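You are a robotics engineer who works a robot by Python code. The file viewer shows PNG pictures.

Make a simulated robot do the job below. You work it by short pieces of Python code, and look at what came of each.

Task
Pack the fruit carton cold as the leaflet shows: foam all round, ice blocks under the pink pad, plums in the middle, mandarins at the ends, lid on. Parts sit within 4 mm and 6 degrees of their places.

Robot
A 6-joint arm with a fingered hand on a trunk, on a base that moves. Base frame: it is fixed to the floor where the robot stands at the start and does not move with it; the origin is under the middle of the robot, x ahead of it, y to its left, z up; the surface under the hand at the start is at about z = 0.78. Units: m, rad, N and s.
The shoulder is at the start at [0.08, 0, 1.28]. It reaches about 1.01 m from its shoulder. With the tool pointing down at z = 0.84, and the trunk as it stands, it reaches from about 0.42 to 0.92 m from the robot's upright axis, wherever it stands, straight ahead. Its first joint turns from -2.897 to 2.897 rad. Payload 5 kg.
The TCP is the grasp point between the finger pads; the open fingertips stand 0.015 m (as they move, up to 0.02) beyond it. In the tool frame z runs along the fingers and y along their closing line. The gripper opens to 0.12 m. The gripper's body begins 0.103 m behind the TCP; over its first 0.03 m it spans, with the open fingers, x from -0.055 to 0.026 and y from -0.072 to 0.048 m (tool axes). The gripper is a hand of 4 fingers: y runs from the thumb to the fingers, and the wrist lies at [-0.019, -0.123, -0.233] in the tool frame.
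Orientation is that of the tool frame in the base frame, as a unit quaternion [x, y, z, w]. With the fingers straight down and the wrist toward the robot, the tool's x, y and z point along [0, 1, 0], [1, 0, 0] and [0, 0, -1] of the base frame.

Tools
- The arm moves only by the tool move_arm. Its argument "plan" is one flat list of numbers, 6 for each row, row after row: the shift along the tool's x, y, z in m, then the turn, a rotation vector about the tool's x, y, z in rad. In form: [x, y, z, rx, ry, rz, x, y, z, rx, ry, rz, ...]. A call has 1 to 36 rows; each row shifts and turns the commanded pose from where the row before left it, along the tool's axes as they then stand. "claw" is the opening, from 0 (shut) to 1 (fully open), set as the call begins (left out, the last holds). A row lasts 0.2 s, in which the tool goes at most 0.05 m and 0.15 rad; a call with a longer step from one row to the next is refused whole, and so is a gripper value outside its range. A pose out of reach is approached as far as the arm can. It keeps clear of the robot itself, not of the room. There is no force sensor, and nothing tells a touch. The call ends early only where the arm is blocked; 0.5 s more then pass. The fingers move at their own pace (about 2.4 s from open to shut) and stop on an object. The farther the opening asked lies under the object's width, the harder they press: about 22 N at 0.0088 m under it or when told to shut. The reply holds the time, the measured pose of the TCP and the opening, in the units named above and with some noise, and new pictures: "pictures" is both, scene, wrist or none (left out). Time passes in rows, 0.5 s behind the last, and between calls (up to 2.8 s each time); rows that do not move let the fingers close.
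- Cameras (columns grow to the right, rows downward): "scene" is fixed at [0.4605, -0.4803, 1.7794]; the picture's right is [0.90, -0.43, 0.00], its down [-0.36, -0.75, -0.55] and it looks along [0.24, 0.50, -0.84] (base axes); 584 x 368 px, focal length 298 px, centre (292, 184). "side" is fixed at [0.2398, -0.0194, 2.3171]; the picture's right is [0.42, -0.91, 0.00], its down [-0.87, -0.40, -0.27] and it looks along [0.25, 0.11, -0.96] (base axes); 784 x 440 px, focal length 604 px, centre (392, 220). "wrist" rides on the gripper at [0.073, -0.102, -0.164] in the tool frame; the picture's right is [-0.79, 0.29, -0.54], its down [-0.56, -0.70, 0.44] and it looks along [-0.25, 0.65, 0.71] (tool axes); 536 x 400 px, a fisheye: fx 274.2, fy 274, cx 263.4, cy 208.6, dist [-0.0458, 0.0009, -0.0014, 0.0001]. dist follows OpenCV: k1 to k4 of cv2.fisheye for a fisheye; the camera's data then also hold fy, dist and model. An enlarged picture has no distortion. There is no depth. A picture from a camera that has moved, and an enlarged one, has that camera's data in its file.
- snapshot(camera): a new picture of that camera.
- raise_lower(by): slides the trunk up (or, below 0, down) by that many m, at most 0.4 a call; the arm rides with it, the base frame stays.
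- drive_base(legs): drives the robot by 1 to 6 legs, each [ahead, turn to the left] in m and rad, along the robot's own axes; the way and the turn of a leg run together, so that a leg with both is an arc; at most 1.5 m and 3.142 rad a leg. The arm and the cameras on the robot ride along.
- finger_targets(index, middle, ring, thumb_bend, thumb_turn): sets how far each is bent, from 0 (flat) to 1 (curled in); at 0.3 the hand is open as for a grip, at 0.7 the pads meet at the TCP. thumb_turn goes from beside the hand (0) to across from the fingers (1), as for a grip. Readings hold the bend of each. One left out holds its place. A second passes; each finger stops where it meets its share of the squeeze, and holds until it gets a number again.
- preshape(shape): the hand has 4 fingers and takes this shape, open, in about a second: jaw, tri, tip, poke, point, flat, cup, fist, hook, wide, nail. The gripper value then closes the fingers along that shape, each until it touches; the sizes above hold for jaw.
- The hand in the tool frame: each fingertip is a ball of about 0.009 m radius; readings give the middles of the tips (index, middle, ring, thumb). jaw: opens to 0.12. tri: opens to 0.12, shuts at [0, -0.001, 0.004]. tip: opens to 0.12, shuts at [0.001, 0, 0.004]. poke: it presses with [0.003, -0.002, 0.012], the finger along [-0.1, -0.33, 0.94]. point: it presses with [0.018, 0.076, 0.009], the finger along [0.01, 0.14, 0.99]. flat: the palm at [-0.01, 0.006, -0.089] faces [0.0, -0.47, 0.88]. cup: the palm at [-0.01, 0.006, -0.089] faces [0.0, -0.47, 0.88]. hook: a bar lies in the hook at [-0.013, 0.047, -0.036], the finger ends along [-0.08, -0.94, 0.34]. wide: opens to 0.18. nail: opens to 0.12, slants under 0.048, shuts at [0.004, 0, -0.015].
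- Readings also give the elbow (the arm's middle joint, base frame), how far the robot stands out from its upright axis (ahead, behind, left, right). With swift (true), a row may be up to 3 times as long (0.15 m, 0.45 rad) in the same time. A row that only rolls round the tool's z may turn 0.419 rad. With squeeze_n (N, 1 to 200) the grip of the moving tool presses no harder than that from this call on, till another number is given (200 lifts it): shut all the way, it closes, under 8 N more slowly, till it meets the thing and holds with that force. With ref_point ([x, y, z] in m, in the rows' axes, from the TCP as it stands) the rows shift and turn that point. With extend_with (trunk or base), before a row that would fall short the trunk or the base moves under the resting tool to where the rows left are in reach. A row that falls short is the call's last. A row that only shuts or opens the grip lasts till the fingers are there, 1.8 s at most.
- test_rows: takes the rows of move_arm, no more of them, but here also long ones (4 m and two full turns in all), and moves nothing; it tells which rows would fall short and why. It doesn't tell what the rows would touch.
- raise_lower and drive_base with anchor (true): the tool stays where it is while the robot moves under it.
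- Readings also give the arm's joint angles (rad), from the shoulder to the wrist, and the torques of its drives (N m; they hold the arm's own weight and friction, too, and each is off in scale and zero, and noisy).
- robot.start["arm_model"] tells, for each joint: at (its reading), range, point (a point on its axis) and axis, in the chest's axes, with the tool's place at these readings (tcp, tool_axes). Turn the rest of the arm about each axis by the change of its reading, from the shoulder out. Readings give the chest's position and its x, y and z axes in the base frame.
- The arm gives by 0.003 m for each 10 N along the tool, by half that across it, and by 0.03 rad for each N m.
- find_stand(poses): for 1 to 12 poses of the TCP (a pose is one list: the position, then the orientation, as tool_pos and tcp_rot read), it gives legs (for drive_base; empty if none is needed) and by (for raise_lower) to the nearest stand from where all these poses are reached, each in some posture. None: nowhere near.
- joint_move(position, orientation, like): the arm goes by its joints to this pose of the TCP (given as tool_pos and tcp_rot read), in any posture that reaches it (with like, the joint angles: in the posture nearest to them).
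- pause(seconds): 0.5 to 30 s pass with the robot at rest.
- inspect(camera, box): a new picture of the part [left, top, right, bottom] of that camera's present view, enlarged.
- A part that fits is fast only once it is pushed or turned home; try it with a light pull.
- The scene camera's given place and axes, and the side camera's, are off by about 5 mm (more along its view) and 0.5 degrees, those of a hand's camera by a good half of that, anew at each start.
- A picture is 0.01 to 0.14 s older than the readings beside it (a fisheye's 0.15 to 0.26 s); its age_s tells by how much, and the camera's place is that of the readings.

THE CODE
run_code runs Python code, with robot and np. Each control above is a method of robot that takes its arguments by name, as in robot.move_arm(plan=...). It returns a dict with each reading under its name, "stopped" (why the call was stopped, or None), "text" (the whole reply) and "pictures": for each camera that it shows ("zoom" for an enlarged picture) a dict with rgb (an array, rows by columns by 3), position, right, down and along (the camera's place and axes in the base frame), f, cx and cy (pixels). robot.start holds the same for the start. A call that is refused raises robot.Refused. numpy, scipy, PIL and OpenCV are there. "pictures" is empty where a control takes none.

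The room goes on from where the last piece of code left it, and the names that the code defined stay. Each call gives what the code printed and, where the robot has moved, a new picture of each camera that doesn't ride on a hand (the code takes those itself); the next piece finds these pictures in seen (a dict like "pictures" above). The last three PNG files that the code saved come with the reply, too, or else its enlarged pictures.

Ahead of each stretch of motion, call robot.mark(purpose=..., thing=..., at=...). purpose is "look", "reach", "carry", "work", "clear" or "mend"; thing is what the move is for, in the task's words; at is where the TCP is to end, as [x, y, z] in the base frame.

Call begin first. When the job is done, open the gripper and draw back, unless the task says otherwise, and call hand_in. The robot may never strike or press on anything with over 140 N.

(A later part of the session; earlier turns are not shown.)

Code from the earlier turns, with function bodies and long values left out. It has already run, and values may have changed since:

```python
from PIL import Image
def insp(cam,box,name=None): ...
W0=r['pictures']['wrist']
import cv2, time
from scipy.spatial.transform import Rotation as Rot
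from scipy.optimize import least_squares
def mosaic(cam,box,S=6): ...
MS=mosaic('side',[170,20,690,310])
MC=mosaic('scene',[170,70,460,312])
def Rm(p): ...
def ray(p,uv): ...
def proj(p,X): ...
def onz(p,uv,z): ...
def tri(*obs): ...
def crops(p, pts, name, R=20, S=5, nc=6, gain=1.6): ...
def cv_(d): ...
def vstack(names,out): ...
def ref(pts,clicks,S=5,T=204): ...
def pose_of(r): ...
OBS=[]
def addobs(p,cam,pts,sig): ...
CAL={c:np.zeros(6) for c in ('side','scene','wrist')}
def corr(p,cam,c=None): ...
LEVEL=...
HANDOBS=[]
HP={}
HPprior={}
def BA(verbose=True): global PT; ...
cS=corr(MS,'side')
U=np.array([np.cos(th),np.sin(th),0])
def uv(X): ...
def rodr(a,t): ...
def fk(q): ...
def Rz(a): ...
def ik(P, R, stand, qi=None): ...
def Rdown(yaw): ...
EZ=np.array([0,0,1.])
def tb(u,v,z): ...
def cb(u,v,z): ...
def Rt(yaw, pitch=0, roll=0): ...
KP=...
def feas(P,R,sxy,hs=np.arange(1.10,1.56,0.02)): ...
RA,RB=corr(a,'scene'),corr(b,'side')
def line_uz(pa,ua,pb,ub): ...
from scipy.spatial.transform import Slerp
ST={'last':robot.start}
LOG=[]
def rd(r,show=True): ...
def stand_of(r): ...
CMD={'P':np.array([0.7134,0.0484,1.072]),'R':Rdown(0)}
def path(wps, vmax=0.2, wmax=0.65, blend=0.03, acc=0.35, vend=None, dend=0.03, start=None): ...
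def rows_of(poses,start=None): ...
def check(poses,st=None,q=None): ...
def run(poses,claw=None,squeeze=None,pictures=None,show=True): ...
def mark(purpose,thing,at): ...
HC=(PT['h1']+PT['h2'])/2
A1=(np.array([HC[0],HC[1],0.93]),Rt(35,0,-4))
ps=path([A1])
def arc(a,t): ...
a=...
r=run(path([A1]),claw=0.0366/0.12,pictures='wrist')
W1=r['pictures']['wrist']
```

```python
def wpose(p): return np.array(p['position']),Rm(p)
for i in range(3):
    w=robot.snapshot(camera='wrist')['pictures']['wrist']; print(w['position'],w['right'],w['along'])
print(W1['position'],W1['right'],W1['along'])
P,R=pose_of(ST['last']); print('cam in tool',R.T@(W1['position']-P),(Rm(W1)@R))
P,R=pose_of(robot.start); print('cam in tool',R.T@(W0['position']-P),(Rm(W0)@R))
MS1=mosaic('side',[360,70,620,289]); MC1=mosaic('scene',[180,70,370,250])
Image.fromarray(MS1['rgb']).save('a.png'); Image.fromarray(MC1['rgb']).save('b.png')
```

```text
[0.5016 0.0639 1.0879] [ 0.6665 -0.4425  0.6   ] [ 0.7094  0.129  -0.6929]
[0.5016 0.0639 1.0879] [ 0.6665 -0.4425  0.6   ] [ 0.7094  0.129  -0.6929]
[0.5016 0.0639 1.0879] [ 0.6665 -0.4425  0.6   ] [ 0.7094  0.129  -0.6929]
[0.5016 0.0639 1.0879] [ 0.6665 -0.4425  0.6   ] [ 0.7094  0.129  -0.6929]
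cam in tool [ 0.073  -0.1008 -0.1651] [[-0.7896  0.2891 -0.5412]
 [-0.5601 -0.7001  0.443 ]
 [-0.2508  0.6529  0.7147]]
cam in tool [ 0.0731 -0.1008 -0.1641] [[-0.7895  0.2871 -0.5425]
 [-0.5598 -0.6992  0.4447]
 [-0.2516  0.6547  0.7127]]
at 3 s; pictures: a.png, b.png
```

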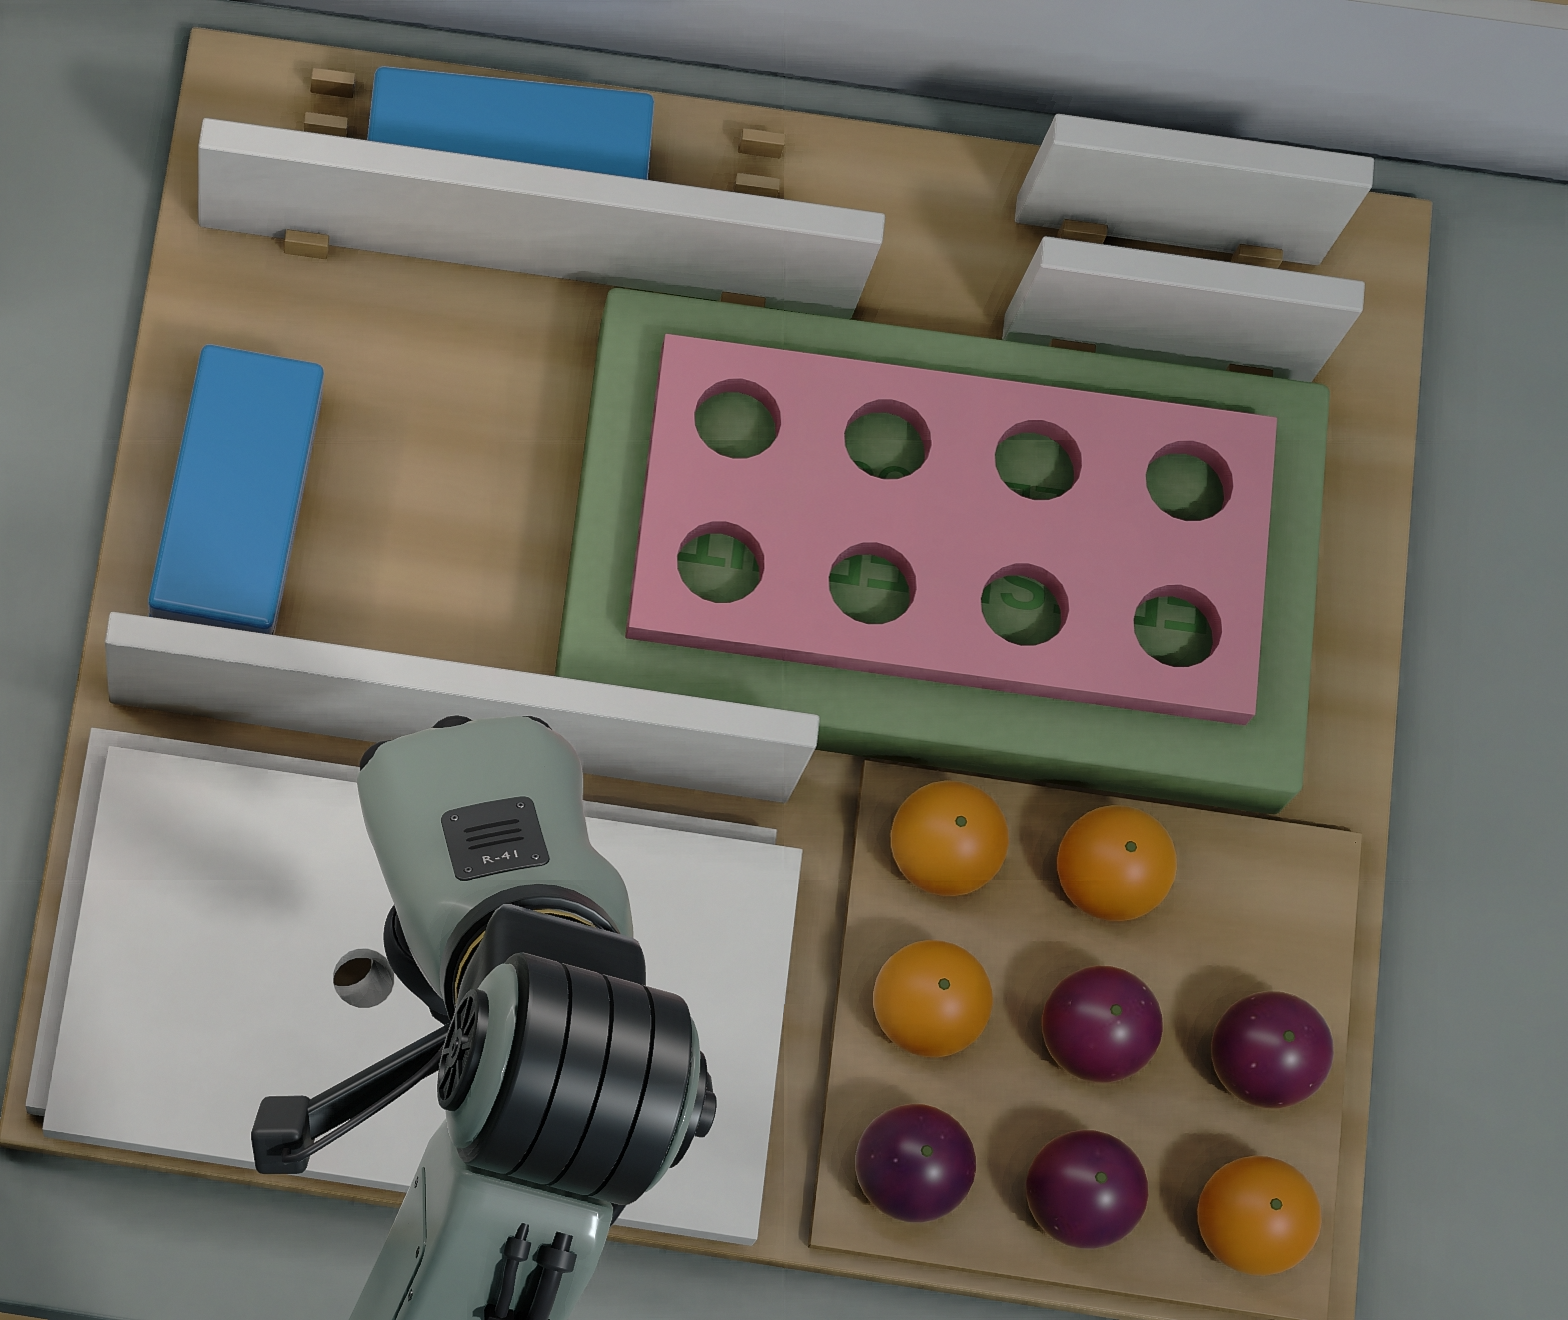

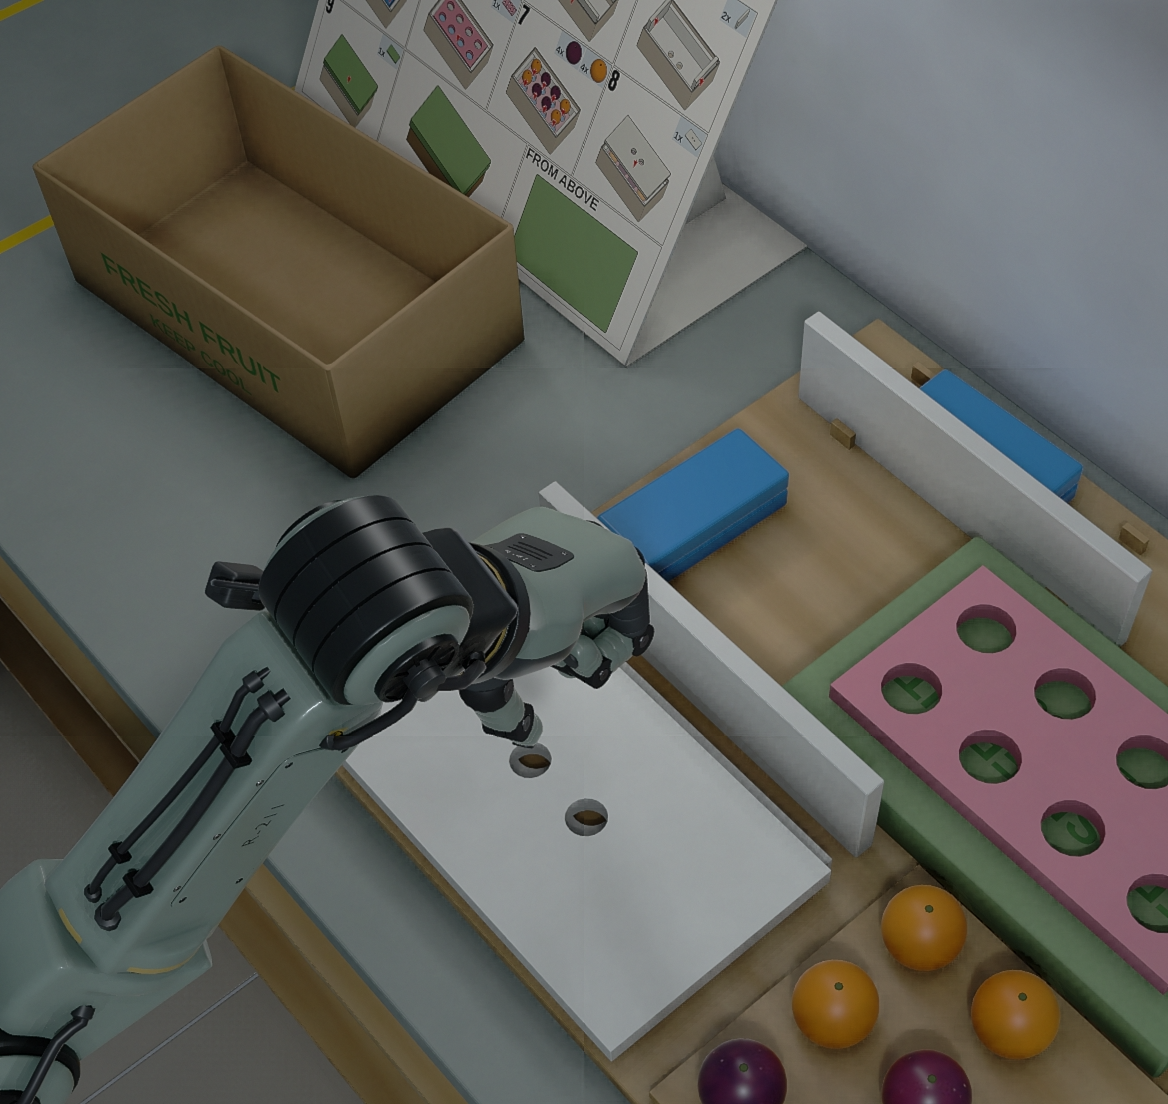

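```python
def wzoom(X,half=40,w=None):
    w=w or robot.snapshot(camera='wrist')['pictures']['wrist']
    u,v=proj(corr(w,'wrist'),X)
    b=[max(0,u-half),max(0,v-half),min(536,u+half),min(400,v+half)]
    return robot.inspect(camera='wrist',box=[float(x) for x in b])['pictures']['zoom']
def mcrops(items,name,R=20,S=5,nc=6):
    # items: name -> (picture,(u,v))
    n=len(items); T=2*R*S+4; im=Image.new('RGB',(min(n,nc)*T,((n+nc-1)//nc)*T))
    for i,(k,(p,q)) in enumerate(items.items()):
        crops(p,{k:q},'/tmp/_c.png',R=R,S=S); im.paste(Image.open('/tmp/_c.png'),((i%nc)*T,(i//nc)*T))
    im.save(name)
def wpick(names,name,w=None):
    w=w or robot.snapshot(camera='wrist')['pictures']['wrist']; it={}
    for n in names:
        z=wzoom(PT[n],w=w); it[n]=(z,tuple(proj(corr(z,'wrist'),PT[n])))
    mcrops(it,name); return it
def wadd(it,clicks,sig=0.9):
    for k,c in clicks.items():
        q=ref({k:it[k][1]},{k:c})[k]; addobs(it[k][0],'wrist',{k:q},sig)
PT['caNR']=tri((cS,(852,984)),(corr(MC1,'scene'),(330,369)))[0]; PT['caFR']=tri((cS,(871,580)),(corr(MC1,'scene'),(513,227)))[0]
PT['leafR']=tri((cS,(1072,635)),(corr(MC1,'scene'),(626,365)))[0]
IT=wpick(['plNL','plFL','plFR','w2FL','w2NL','w1FL','w1NL','m1','m2','m3','leaf','caNR','caFR','pkNR','h1','h2','trNL','leafR'],'a.png')
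print([round(v[0]['f']) for v in IT.values()])
HS0=dict(a=(1765,788),b=(1830,813),c=(1741,835),d=(1806,860)); HC0=dict(a=(745,290),b=(769,326),c=(696,279),d=(718,318))
HS1=dict(a=(455,818),b=(520,805),c=(468,869),d=(535,857)); HC1=dict(a=(524,537),b=(567,553),c=(496,550),d=(533,567))
it={}
for nm,p,d in (('s0',MS,HS0),('c0',MC,HC0),('s1',MS1,HS1),('c1',MC1,HC1)):
    for k,q in d.items(): it[nm+k]=(p,q)
it['caNR']=(MC1,(330,369)); it['caFR']=(MC1,(513,227)); it['leafR']=(MC1,(626,365)); it['w2FL']=(MC1,(556,481)); it['w2NL']=(MC1,(539,492)); it['sleafR']=(MS,(1072,635)); it['scaFR']=(MS,(871,580)); it['scaNR']=(MS,(852,984)); it['h1']=(MS1,(363,978))
IT2=it; mcrops(it,'b.png')
```

```text
[774, 1461, 1330, 1469, 1465, 1400, 1413, 1114, 980, 1290, 1333, 664, 1104, 912, 1502, 1438, 725, 1282]
at 3 s; pictures: a.png, _c.png, b.png
```

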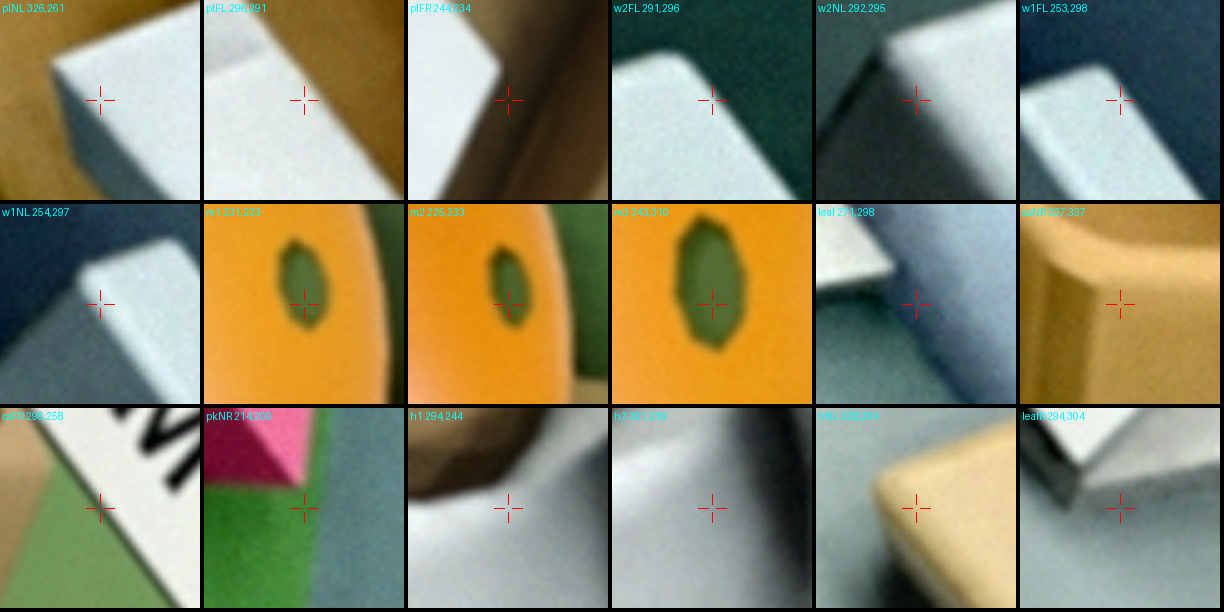

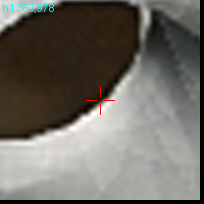

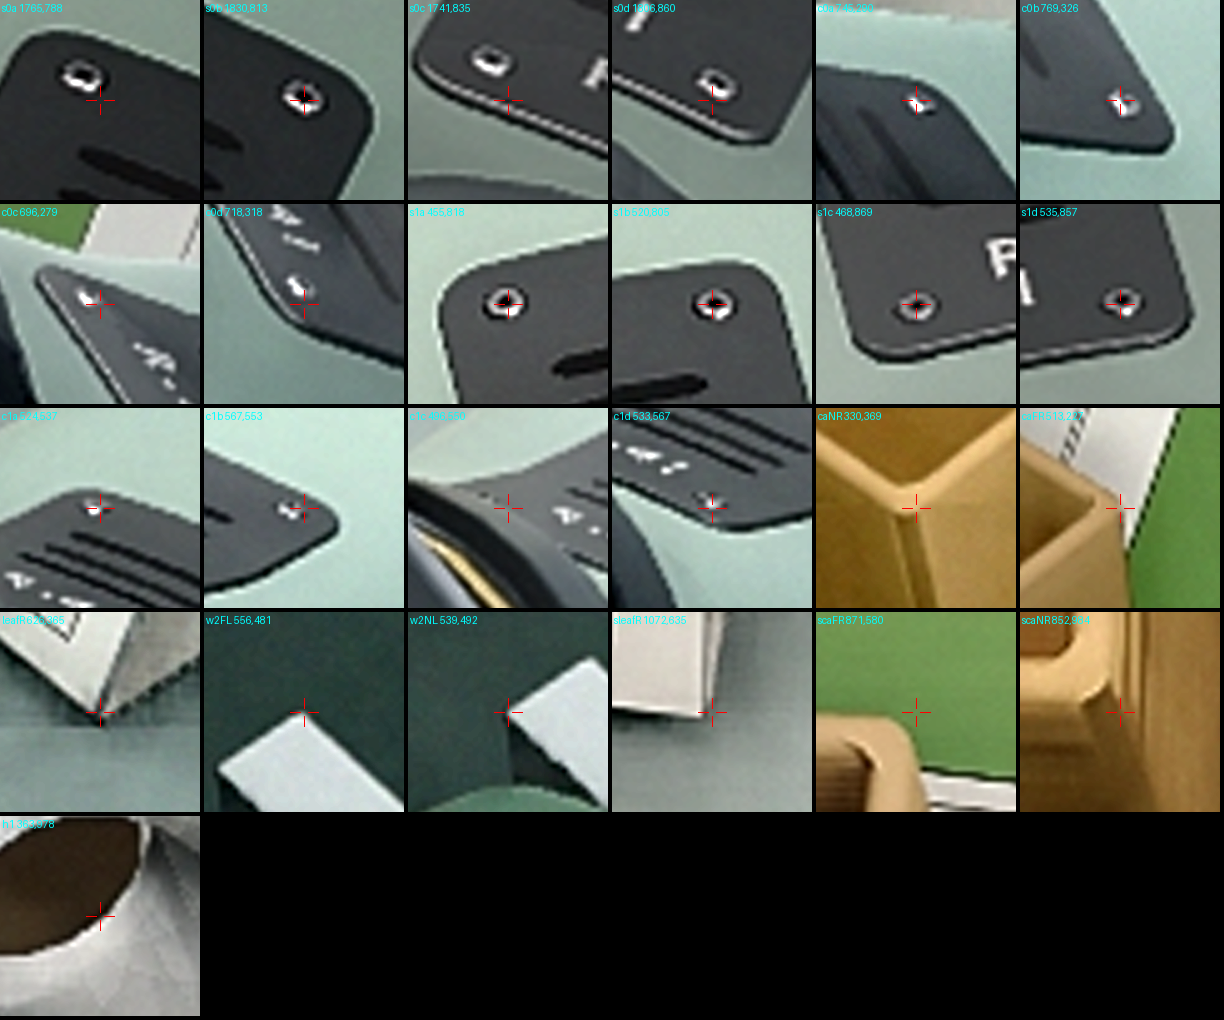

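```python
import io
def mcrops(items,name,R=20,S=5,nc=6):
    n=len(items); T=2*R*S+4; im=Image.new('RGB',(min(n,nc)*T,((n+nc-1)//nc)*T))
    for i,(k,(p,q)) in enumerate(items.items()):
        crops(p,{k:q},'/tmp/_c.bmp',R=R,S=S); im.paste(Image.open('/tmp/_c.bmp'),((i%nc)*T,(i//nc)*T))
    im.save(name)
wadd(IT,dict(plNL=(51,63),plFR=(503,67),w2FL=(677,49),w2NL=(879,42),w1FL=(1103,62),w1NL=(76,271),m1=(303,284),m2=(509,287),m3=(711,282),leaf=(896,267),pkNR=(304,488),trNL=(866,480)),sig=1.2)
CTs=[]
def addct(r):
    w=r['pictures']['wrist']; P,R=pose_of(r); CTs.append((R.T@(w['position']-P),Rm(w)@R))
def CT():
    return np.mean([c[0] for c in CTs],0),Rot.from_matrix(np.array([c[1] for c in CTs])).mean().as_matrix()
def tcp_w(w):
    t,M=CT(); R=Rot.from_matrix(Rm(w).T@M).as_matrix(); return np.array(w['position'])-R@t,R
CTs.append((pose_of(robot.start)[1].T@(W0['position']-pose_of(robot.start)[0]),Rm(W0)@pose_of(robot.start)[1])); addct(ST['last'])
def hadd(p,cam,pts,w,sig):
    q={k:v for k,v in p.items() if k!='rgb'}; ww={k:v for k,v in w.items() if k!='rgb'}
    for k,uvv in pts.items(): HANDOBS.append([q,cam,k,np.array(uvv,float),sig,tcp_w(w),ww])
def rf(k,c): return ref({k:IT2[k][1]},{k:c})[k]
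hadd(MS,'side',{k:rf('s0'+k,c) for k,c in dict(a=(82,76),b=(303,97),c=(491,61),d=(716,85)).items()},W0,1.2)
hadd(MC,'scene',{k:rf('c0'+k,c) for k,c in dict(a=(920,102),b=(1125,103),c=(91,297),d=(301,287)).items()},W0,0.9)
hadd(MS1,'side',{k:rf('s1'+k,c) for k,c in dict(a=(505,303),b=(714,305),c=(915,307),d=(1123,303)).items()},W1,1.2)
hadd(MC1,'scene',{k:rf('c1'+k,c) for k,c in dict(a=(96,508),b=(292,509),d=(711,503)).items()},W1,0.9)
for k in 'abcd':
    X=tri(*[(corr(o[0],o[1]),o[3]) for o in HANDOBS if o[2]==k][:2])[0]; P,R=tcp_w(W0); HP[k]=R.T@(X-P)
addobs(MC1,'scene',dict(w2FL=rf('w2FL',(305,710)),w2NL=rf('w2NL',(506,712))),0.5)
BA(); print(HP)
for k in ('h1','h2','plNL','plFR','trNL','trFR','w1FL','w2FL','caFL','caNL','leaf','caiFL'): print(k,PT[k])
```

```text
rms 0.6814691417140843
{'side': array([ 0.0008,  0.0025,  0.0056, -0.0029,  0.0005, -0.0004]), 'scene': array([-0.0047,  0.0006,  0.0107,  0.001 ,  0.0008, -0.001 ]), 'wrist': array([ 0.0024,  0.002 , -0.0037,  0.0044, -0.0022,  0.0002])}
sd of first point [0.0013 0.0013 0.0031]
[('side', 'trNR', array([-1.1,  4.4])), ('side', 'frNL', array([-0.5, -3. ])), ('side', 'iaNL', array([ 0.6, -3.2])), ('scene', 'iaNL', array([-2.8,  1.4]))]
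{'a': array([-0.0048, -0.0018, -0.1362]), 'b': array([-0.029 , -0.0019, -0.1363]), 'c': array([-0.0047, -0.0265, -0.1543]), 'd': array([-0.0289, -0.0268, -0.1542])}
h1 [0.6235 0.0777 0.8194]
h2 [0.6384 0.0258 0.8194]
plNL [0.5071 0.1729 0.8195]
plFR [ 0.755  -0.0705  0.8195]
trNL [0.4999 0.1924 0.789 ]
trFR [ 1.177  -0.2176  0.789 ]
w1FL [0.9395 0.298  0.8685]
w2FL [0.7129 0.237  0.8682]
caFL [0.6465 0.7297 0.8898]
caNL [0.4817 0.6554 0.89  ]
leaf [1.0118 0.4401 0.7807]
caiFL [0.6445 0.724  0.7826]
at 3 s; pictures: none, as the robot has not moved
```

```python
mark('reach','foam floor plate',A1[0])
r=rd(robot.raise_lower(by=0.12,anchor=True)); print(r['fingertips'],r['gripper_width'])
r=rd(robot.drive_base(legs=[[0.168,-0.2]],anchor=True)); print(r['text'])
st=stand_of(r); print(st,uv(np.array([st[0],st[1],0])),uv(np.array([st[0]+.08*np.cos(st[2]),st[1]+.08*np.sin(st[2]),0])))
```

```text
t=5.4 stopped None pos [0.6336 0.0528 0.9284] yaw 35.33 z [ 0.043  -0.0604 -0.9972] w 0.0349
[[0.0, 0.0266, 0.0055], [-0.011, -0.0035, -0.0554], [-0.0329, -0.0077, -0.0655], [0.0006, -0.0277, 0.0044]] 0.0349
t=9.6 stopped None pos [0.6329 0.0525 0.9293] yaw 34.67 z [ 0.0445 -0.0572 -0.9974] w 0.0349
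clock: 9.6
tool_pos: [0.6329, 0.0525, 0.9293]
tcp_rot: [0.464, 0.885, -0.015, 0.033]
gripper_width: 0.0349
shape: tip
bend: [0.57, 0.93, 0.95, 0.58, 1.0]
fingertips: [[0.0, 0.0266, 0.0055], [-0.011, -0.0035, -0.0554], [-0.0329, -0.0077, -0.0655], [0.0006, -0.0277, 0.0044]]
joint angles: [-0.244, -0.108, 0.0, 2.332, 0.278, -1.621, -0.485]
joint torques: [0.79, 6.14, -1.52, 8.08, 1.01, 0.75, 0.09]
elbow: [0.2378, -0.0314, 0.9906]
trunk travel left (down, up): [-0.676, 0.164]
robot x, y, heading: [0.1662, -0.014, -0.2]
stands out: [0.506, 0.296, 0.338, 0.338]
chest position: [0.1654, -0.0168, 1.397]
chest axes: [[0.9797, -0.2007, 0.0001], [0.2007, 0.9797, 0.0], [-0.0001, 0.0, 1.0]]
(0.1654, -0.0168, np.float64(-0.20206292476548973), 1.397) [ 0.1544 -0.0616  0.    ] [ 0.2254 -0.0986  0.    ]
at 10 s; pictures: scene, side
```

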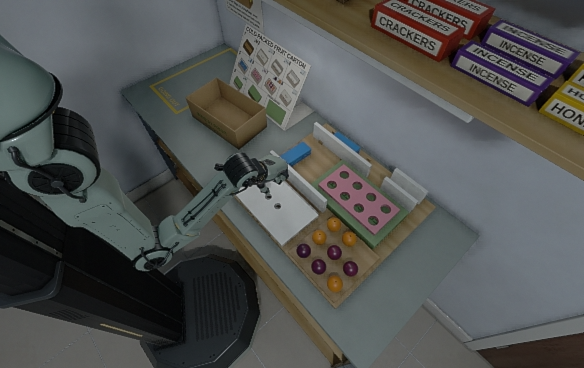

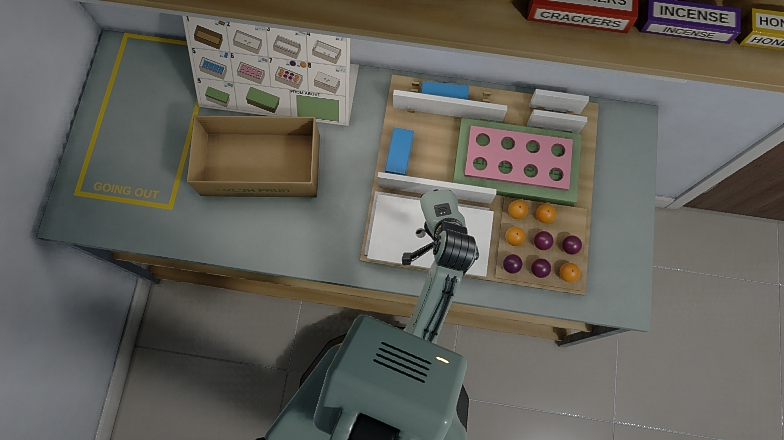

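```python
HC=(PT['h1']+PT['h2'])/2
RP=Rt(106,0,-12); TIP=np.array([0.0003,-0.0005,0.005])
A2=(HC+0.027*EZ-RP@TIP,RP); print(A2[0])
ps=path([(np.array([HC[0],HC[1],0.875]),Rt(80,0,-10)),A2],blend=0.04); ps.append(ps[-1]); print(check(ps)); print(robot.test_rows(plan=rows_of(ps))['text'])
```

```text
[0.6301 0.052  0.8514]
rows 14 max err 0.0000 min elbow bend 1.89 min j6 -1.94 elbow z min 0.99 max dq 0.14
True
every row is in reach
fingertips at the last pose, as now bent (base frame): [[0.622, 0.077, 0.847], [0.629, 0.046, 0.908], [0.648, 0.048, 0.922], [0.637, 0.024, 0.848]]
at 10 s; pictures: scene, side
```

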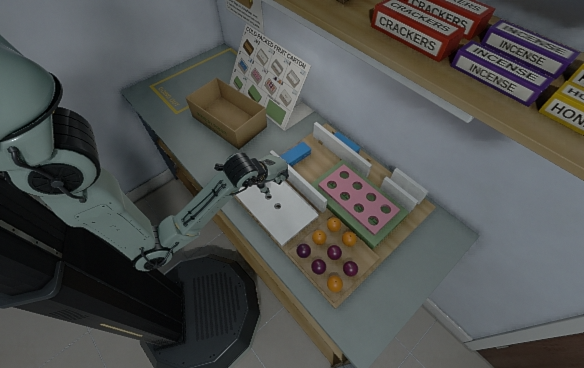

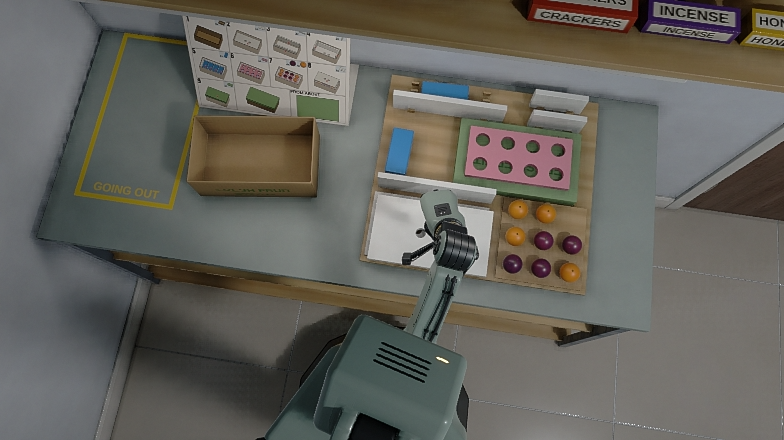

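```python
mark('reach','foam floor plate',A2[0])
r=run(ps,pictures='wrist'); print(r['fingertips']); addct(r); print([c[0] for c in CTs])
W2=r['pictures']['wrist']; Image.fromarray(W2['rgb']).resize((1072,800),Image.LANCZOS).save('a.png')
print(tcp_w(W2)[0]-CMD['P'])
MS2=mosaic('side',[360,170,490,315]); MC2=mosaic('scene',[225,160,322,280])
Image.fromarray(MS2['rgb']).save('b.png'); Image.fromarray(MC2['rgb']).save('c.png')
```

```text
t=12.5 stopped None pos [0.6298 0.0491 0.8521] yaw 105.63 z [ 0.2007  0.0596 -0.9778] w 0.0349
   off cmd mm [-0.3 -2.9  0.7] deg [ 0.21 -0.02 -0.37]
[[0.0, 0.0266, 0.0055], [-0.011, -0.0035, -0.0554], [-0.0329, -0.0077, -0.0655], [0.0006, -0.0277, 0.0044]]
[array([ 0.0731, -0.1008, -0.1641]), array([ 0.073 , -0.1008, -0.1651]), array([ 0.0725, -0.1001, -0.1638])]
[ 0.0003 -0.0024  0.0004]
at 13 s; pictures: scene, side, a.png, b.png, c.png
```

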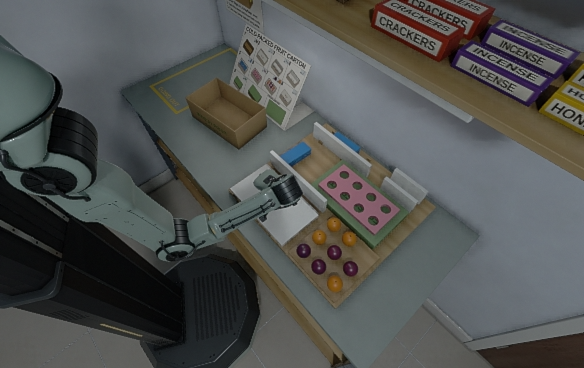

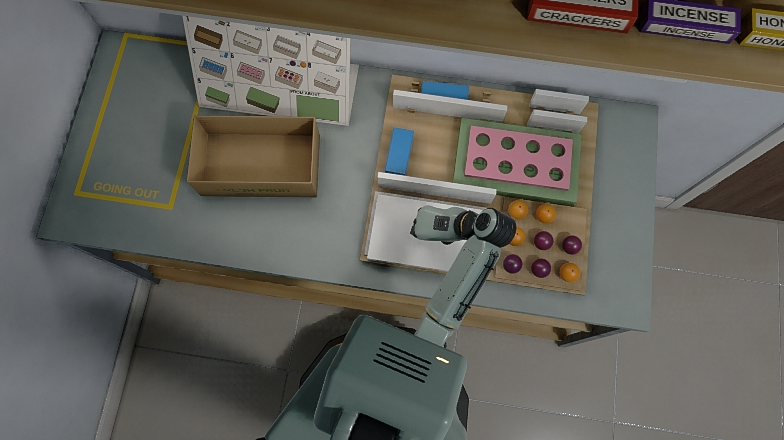

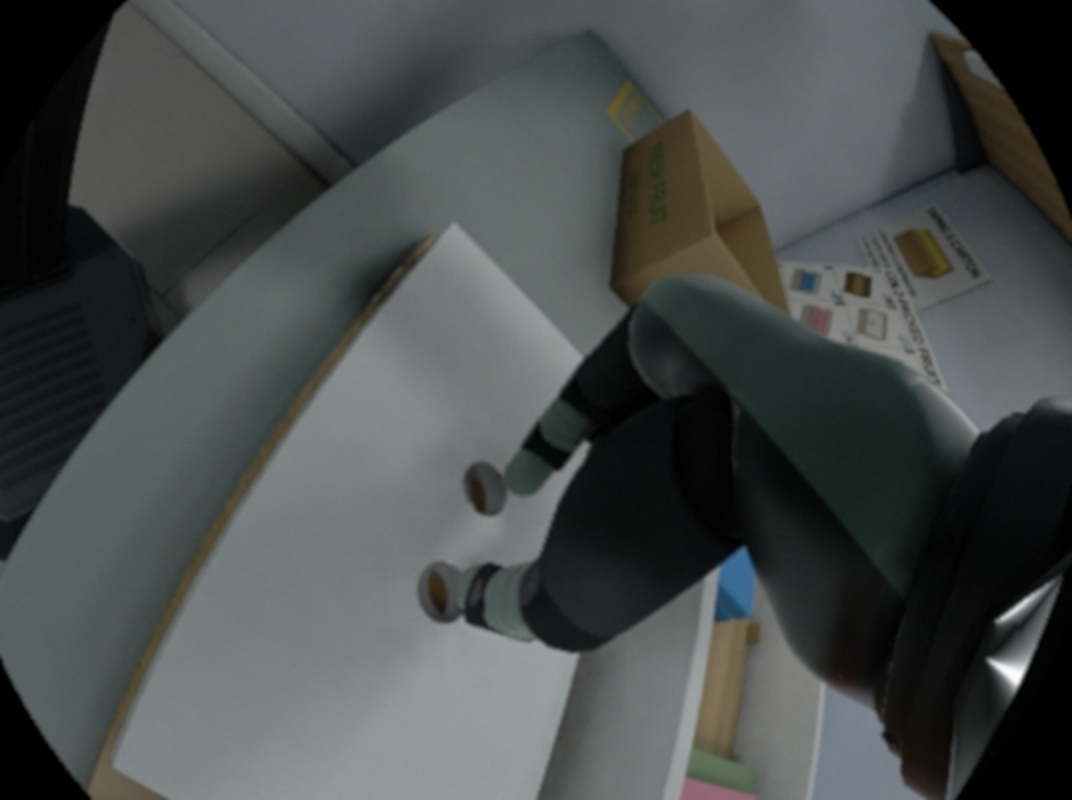

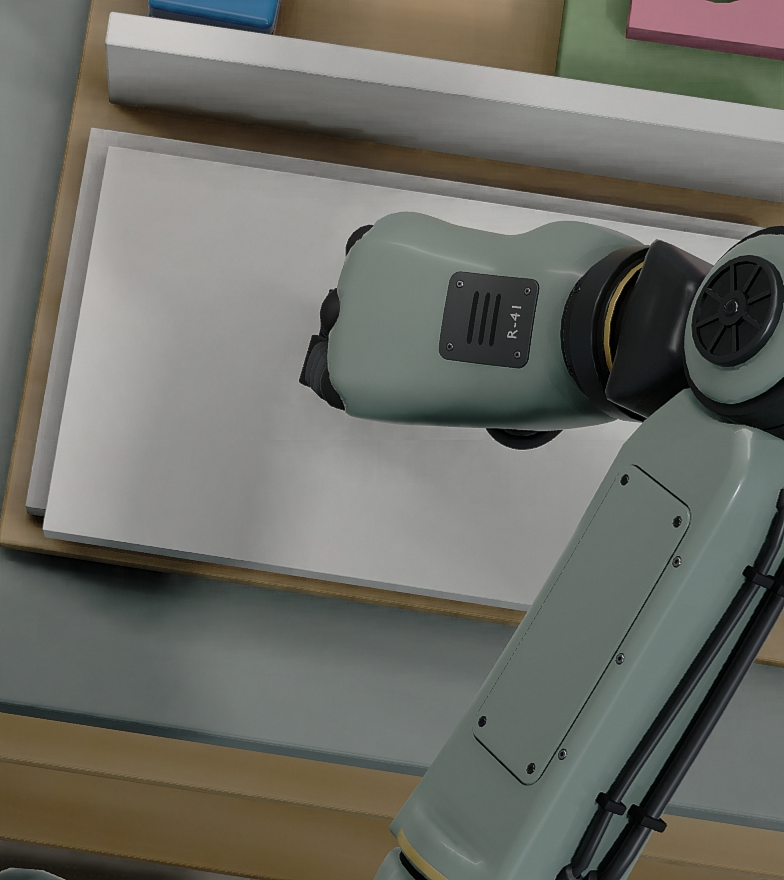

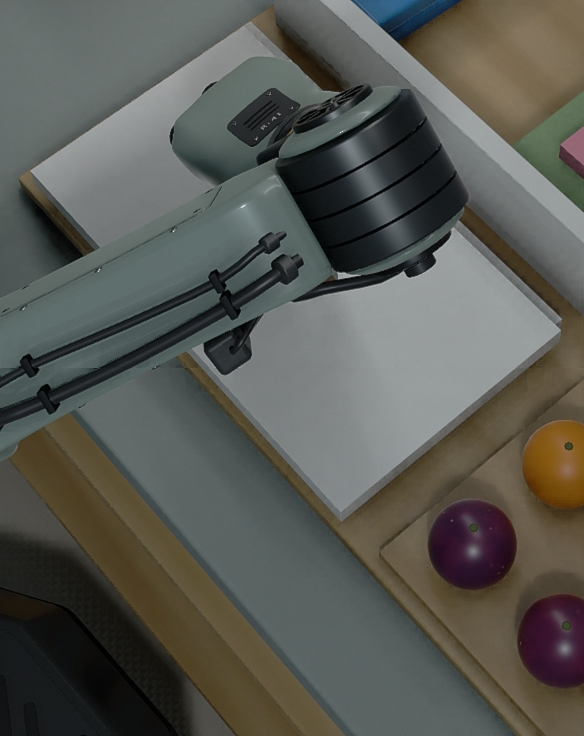

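```python
def show(p,cam,polys=(),pts=(),name='a.png',S=2,box=None,gain=None):
    q=corr(p,cam); im=p['rgb']; x0=y0=0
    if box is not None:
        x0,y0,x1,y1=[int(b) for b in box]; x0=max(x0,0);y0=max(y0,0); im=im[y0:y1,x0:x1]
    im=im.astype(float); g=gain or 245/max(np.percentile(im,99.5),30); im=np.clip(im*g,0,255).astype(np.uint8)
    im=cv2.resize(im,None,fx=S,fy=S,interpolation=cv2.INTER_CUBIC); cols=[(255,0,0),(0,255,0),(0,128,255),(255,255,0),(255,0,255),(0,255,255)]
    f=lambda X:(proj(q,X)-[x0,y0])*S-0.5
    for i,pl in enumerate(polys):
        pl=np.array(pl); a=f(pl)
        cv2.polylines(im,[np.round(a*16).astype(np.int32)],False,cols[i%6],1,cv2.LINE_AA,4)
    for X in pts:
        a=f(np.array(X)); cv2.circle(im,(int(a[0]*16),int(a[1]*16)),32,(255,0,0),-1,cv2.LINE_AA,4)
    Image.fromarray(im).save(name)
def circ(c,r,n=None,N=48):
    n=EZ if n is None else n/np.linalg.norm(n); a=np.cross(n,[1,0.1,0.01]); a/=np.linalg.norm(a); b=np.cross(n,a); t=np.linspace(0,2*np.pi,N+1)
    return c+r*(np.outer(np.cos(t),a)+np.outer(np.sin(t),b))
def ball(c,r,p): return circ(c,r,c-np.array(p['position']))
def tips(r=None,w=None):
    r=r or ST['last']; P,R=tcp_w(w) if w is not None else pose_of(r); return np.array(r['fingertips'])@R.T+P
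IT=wpick(['plNL','plNR','caNL','caNR'],'a.png',W2)
ZT=insp('wrist',[195,205,305,325]); T=tips(w=W2)
show(ZT,'wrist',[circ(PT['h1'],0.0125),circ(PT['h2'],0.0125),ball(T[0],0.009,ZT),ball(T[3],0.009,ZT)],name='b.png')
P,R=tcp_w(W2); it={}
for k in 'abcd':
    it['s'+k]=(MS2,tuple(proj(corr(MS2,'side'),P+R@HP[k]))); it['c'+k]=(MC2,tuple(proj(corr(MC2,'scene'),P+R@HP[k])))
for k in ('plNL','trNL'): it[k]=(MC2,tuple(proj(corr(MC2,'scene'),PT[k])))
IT2=it; mcrops(it,'c.png')
```

```text
Traceback (most recent call last):
  File "code26", line 21, in <module>
    IT=wpick(['plNL','plNR','caNL','caNR'],'a.png',W2)
  File "code21", line 16, in wpick
    z=wzoom(PT[n],w=w); it[n]=(z,tuple(proj(corr(z,'wrist'),PT[n])))
            ~~^^^
KeyError: 'caNR'
at 13 s; pictures: 109_zoom.png, 110_zoom.png, 111_zoom.png
```

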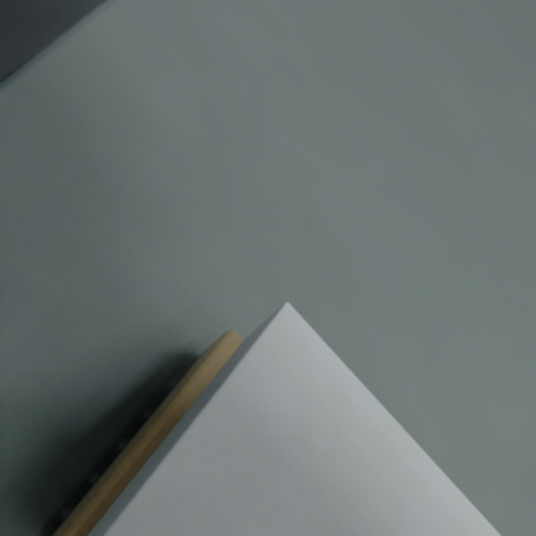

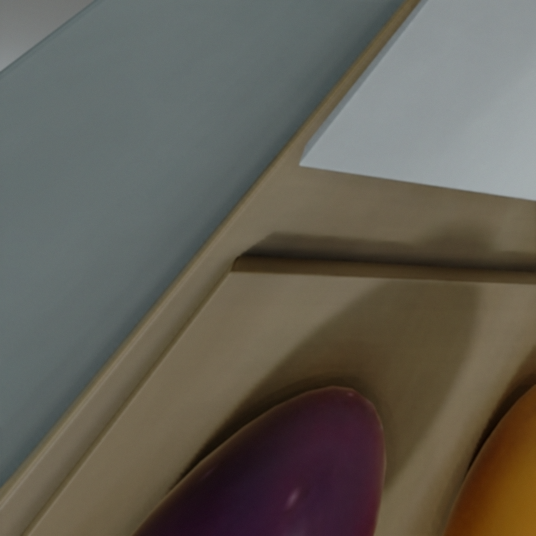

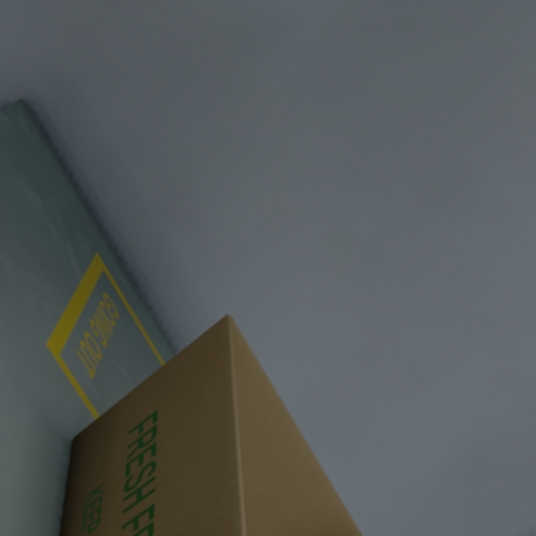

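```python
IT=wpick(['plNL','plNR','caNL','frNL'],'t1.png',W2)
ZT=insp('wrist',[195,205,305,325]); T=tips(w=W2)
show(ZT,'wrist',[circ(PT['h1'],0.0125),circ(PT['h2'],0.0125),ball(T[0],0.009,ZT),ball(T[3],0.009,ZT)],name='b.png')
P,R=tcp_w(W2); it={}
for k in 'abcd':
    it['s'+k]=(MS2,tuple(proj(corr(MS2,'side'),P+R@HP[k]))); it['c'+k]=(MC2,tuple(proj(corr(MC2,'scene'),P+R@HP[k])))
for k in ('plNL','trNL'): it[k]=(MC2,tuple(proj(corr(MC2,'scene'),PT[k])))
IT2=it; mcrops(it,'t2.png'); vstack(['t1.png','t2.png'],'a.png')
```

```text
at 13 s; pictures: b.png, a.png
```

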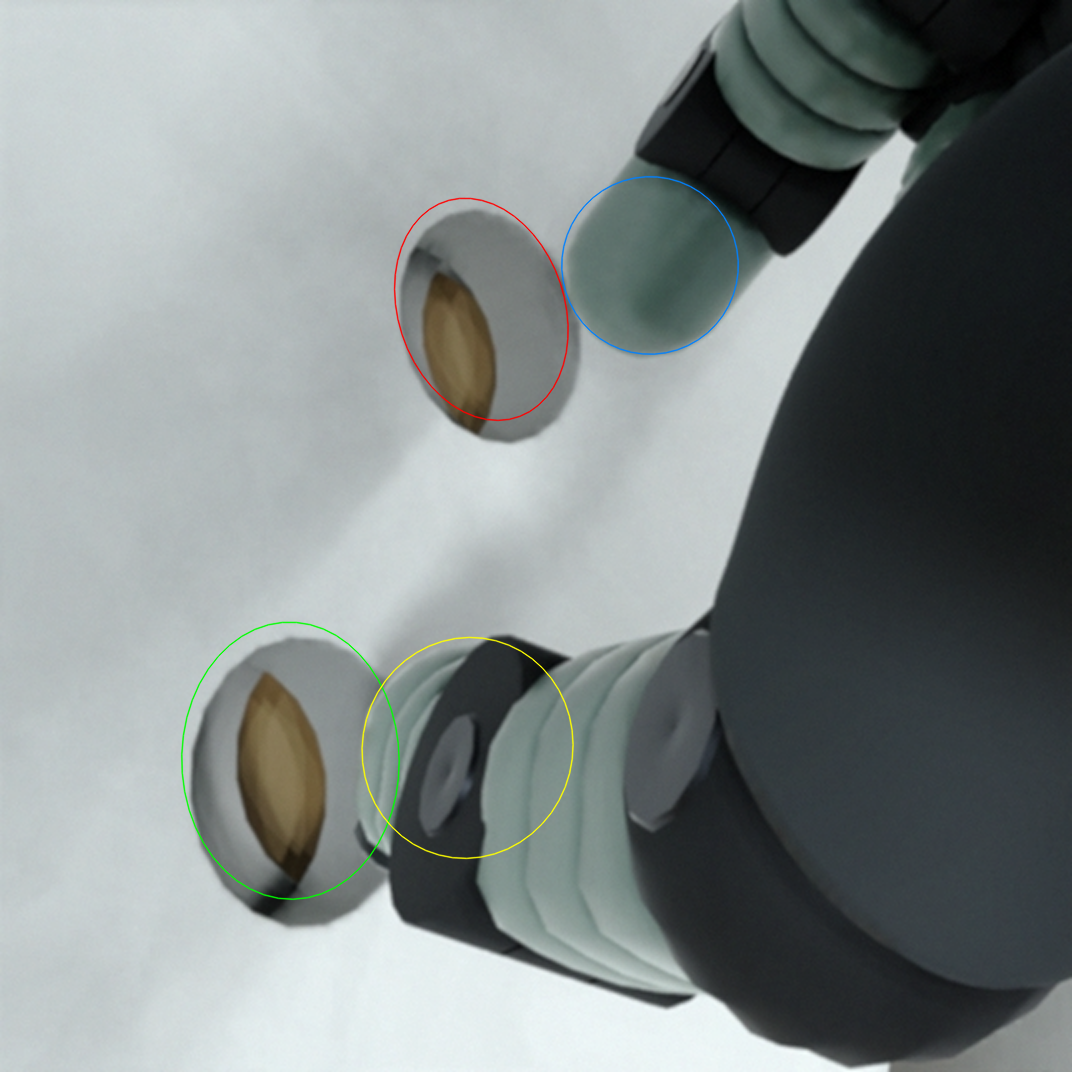

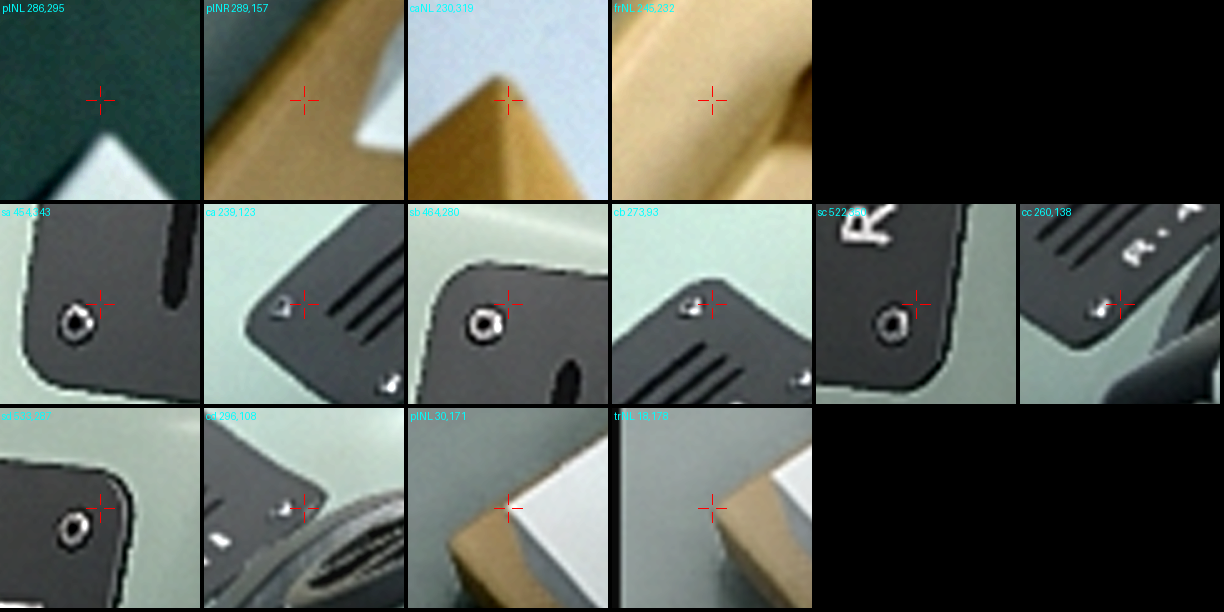

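```python
wadd(IT,dict(plNL=(107,130),plNR=(352,143),caNL=(500,71),frNL=(771,143)),sig=1.2)
addobs(ZT,'wrist',dict(h1=(490.5/2,326/2),h2=(301/2,781/2)),1.5)
hadd(MS2,'side',{k:rf('s'+k,c) for k,c in dict(a=(76,323),b=(484,324),c=(892,324),d=(73,528)).items()},W2,0.7)
hadd(MC2,'scene',{k:rf('c'+k,c) for k,c in dict(a=(280,307),b=(691,307),c=(1100,308),d=(282,510)).items()},W2,0.7)
addobs(MC2,'scene',dict(plNL=rf('plNL',(507,507)),trNL=rf('trNL',(714,506))),0.5)
HP['tipI']=np.array(ST['last']['fingertips'][0]); HPprior['tipI']=(HP['tipI'].copy(),0.0005)
hadd(ZT,'wrist',dict(tipI=(652/2,266/2)),W2,1.5)
PRE=set([tuple(np.round(W0['position'],4)),tuple(np.round(W1['position'],4))])
EPS={}
def ekey(w): return tuple(np.round(w['position'],4))
def BA(verbose=True,sp=0.0004,sr=0.001,so=(0.002,0.002,0.003)):
    global PT,OFF
    names=[n for n in dict.fromkeys(o[2] for o in OBS) if len(set((o[1],tuple(np.round(o[0]['position'],2))) for o in OBS if o[2]==n))>1]
    X0=np.array([PT[n] if n in PT else tri(*[(corr(o[0],o[1]),o[3]) for o in OBS if o[2]==n])[0] for n in names]); idx={n:i for i,n in enumerate(names)}
    hn=list(HP); hi={n:i for i,n in enumerate(hn)}
    groups={}; hg={}
    for o in OBS:
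        if o[2] in idx: groups.setdefault(id(o[0]),[]).append(o)
    for o in HANDOBS: o[5]=tcp_w(o[6]); hg.setdefault(id(o[0]),[]).append(o)
    eps=list(dict.fromkeys([ekey(o[0]) for o in OBS if o[1]=='wrist']+[ekey(o[6]) for o in HANDOBS])); ei={e:i for i,e in enumerate(eps)}
    cams=['side','scene','wrist']; N=len(names); n1=18+3*N; n2=n1+3*len(hn); n3=n2+6*len(eps)
    def res(x,det=False):
        C={c:x[6*i:6*i+6] for i,c in enumerate(cams)}; X=x[18:n1].reshape(-1,3); Hh=x[n1:n2].reshape(-1,3); E=x[n2:n3].reshape(-1,6); off=x[n3:]; r=[]; D=[]
        TT={}
        for e,i in ei.items():
            R=Rot.from_rotvec(E[i,3:]).as_matrix(); c=np.array(e); t=c-R@c+E[i,:3]
            if e in PRE: Ro=Rz(off[2]); R=Ro@R; t=Ro@t+np.array([off[0],off[1],0])
            TT[e]=(R,t)
        for g in groups.values():
            q=corr(g[0][0],g[0][1],C[g[0][1]]); Y=X[[idx[o[2]] for o in g]]
            if g[0][1]=='wrist': R,t=TT[ekey(g[0][0])]; Y=(Y-t)@R
            e=(proj(q,Y)-np.array([o[3] for o in g]))/np.array([o[4] for o in g])[:,None]; r.append(e.ravel())
            if det: D+=[(o[1],o[2],np.round(a,1)) for o,a in zip(g,e)]
        for g in hg.values():
            q=corr(g[0][0],g[0][1],C[g[0][1]]); P,R=g[0][5]; Y=Hh[[hi[o[2]] for o in g]]@R.T+P
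            if g[0][1]!='wrist': R,t=TT[ekey(g[0][6])]; Y=Y@R.T+t
            e=(proj(q,Y)-np.array([o[3] for o in g]))/np.array([o[4] for o in g])[:,None]; r.append(e.ravel())
            if det: D+=[(o[1],o[2],np.round(a,1)) for o,a in zip(g,e)]
        for n,(v,s) in HPprior.items(): r.append((Hh[hi[n]]-v)/s)
        for L in LEVEL:
            z=X[[idx[n] for n in L if n in idx],2]
            if len(z)>1: r.append((z-z.mean())/0.0003)
        for c in cams:
            k=0.55 if c=='wrist' else 1
            r.append(C[c]/(k*np.array([.004,.004,.007,.006,.006,.006])))
        r.append((E/np.array([sp]*3+[sr]*3)).ravel()); r.append(off/np.array(so))
        return D if det else np.concatenate(r)
    x0=np.concatenate([CAL[c] for c in cams]+[X0.ravel()]+[HP[n] for n in hn]+[EPS.get(e,np.zeros(6)) for e in eps]+[np.zeros(3)])
    s=least_squares(res,x0,loss='soft_l1',f_scale=2,x_scale=0.001,max_nfev=25)
    for i,c in enumerate(cams): CAL[c]=s.x[6*i:6*i+6]
    PT={n:s.x[18+3*i:21+3*i] for n,i in idx.items()}
    for n,i in hi.items(): HP[n]=s.x[n1+3*i:n1+3*i+3]
    for e,i in ei.items(): EPS[e]=s.x[n2+6*i:n2+6*i+6]
    OFF=s.x[n3:]
    cov=np.linalg.inv(s.jac.T@s.jac); sd=np.sqrt(np.diag(cov))
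    if verbose:
        print('rms',np.sqrt(np.mean(s.fun**2))); print(CAL); print('off',OFF,sd[n3:]); print('eps',np.round(1000*s.x[n2:n3].reshape(-1,6),1))
        print('sd h1',sd[18+3*idx['h1']:][:3],'caNL',sd[18+3*idx['caNL']:][:3])
        print([d for d in res(s.x,True) if np.abs(d[2]).max()>2.5])
BA()
for k in ('h1','h2','plNL','plFR','plFL','plNR','trNL','w1FL','w2FL','caFL','caNL','leaf','caiFL'): print(k,PT[k])
dist=lambda a,b:round(1000*float(np.linalg.norm(PT[a]-PT[b])),1)
print(dist('plNL','plNR'),dist('plFL','plFR'),dist('plNL','plFL'),dist('plNR','plFR'),dist('h1','h2'),dist('w1FL','w1FR'),dist('s1FL','s1FR'),dist('w1FL','w1NL'))
```

```text
rms 0.6565094955711558
{'side': array([ 0.0027, -0.0001,  0.0041, -0.0022,  0.0019,  0.0033]), 'scene': array([0.0004, 0.0004, 0.0105, 0.0004, 0.004 , 0.002 ]), 'wrist': array([ 0.0019,  0.0015, -0.0027,  0.0057, -0.0029, -0.0012])}
off [ 0.0016 -0.0027  0.0051] [0.0009 0.0014 0.0015]
eps [[ 0.2  0.2  0.3 -0.5  0.4  1. ]
 [-0.1 -0.3 -0.3  1.  -0.7 -0.2]
 [-0.1  0.1  0.1 -0.5 -0.1 -1.1]]
sd h1 [0.0008 0.0011 0.0015] caNL [0.0019 0.0019 0.0016]
[('side', 'trNR', array([-0.9,  4. ])), ('side', 'frNL', array([-0.6, -3.3])), ('side', 'iaNL', array([ 0.6, -3.2])), ('scene', 'iaNL', array([-2.8,  1.4]))]
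h1 [0.6255 0.0784 0.8179]
h2 [0.6405 0.0261 0.8179]
plNL [0.5084 0.1735 0.8182]
plFR [ 0.7578 -0.0695  0.818 ]
plFL [0.6739 0.2215 0.8179]
plNR [ 0.5924 -0.117   0.8182]
trNL [0.5013 0.1929 0.7878]
w1FL [0.9411 0.3004 0.8673]
w2FL [0.7144 0.2384 0.8672]
caFL [0.6457 0.7313 0.8896]
caNL [0.4809 0.6564 0.8897]
leaf [1.0127 0.4428 0.7798]
caiFL [0.6436 0.7257 0.7823]
302.5 302.8 172.3 172.1 54.3 302.3 140.0 14.6
at 13 s; pictures: none, as the robot has not moved
```

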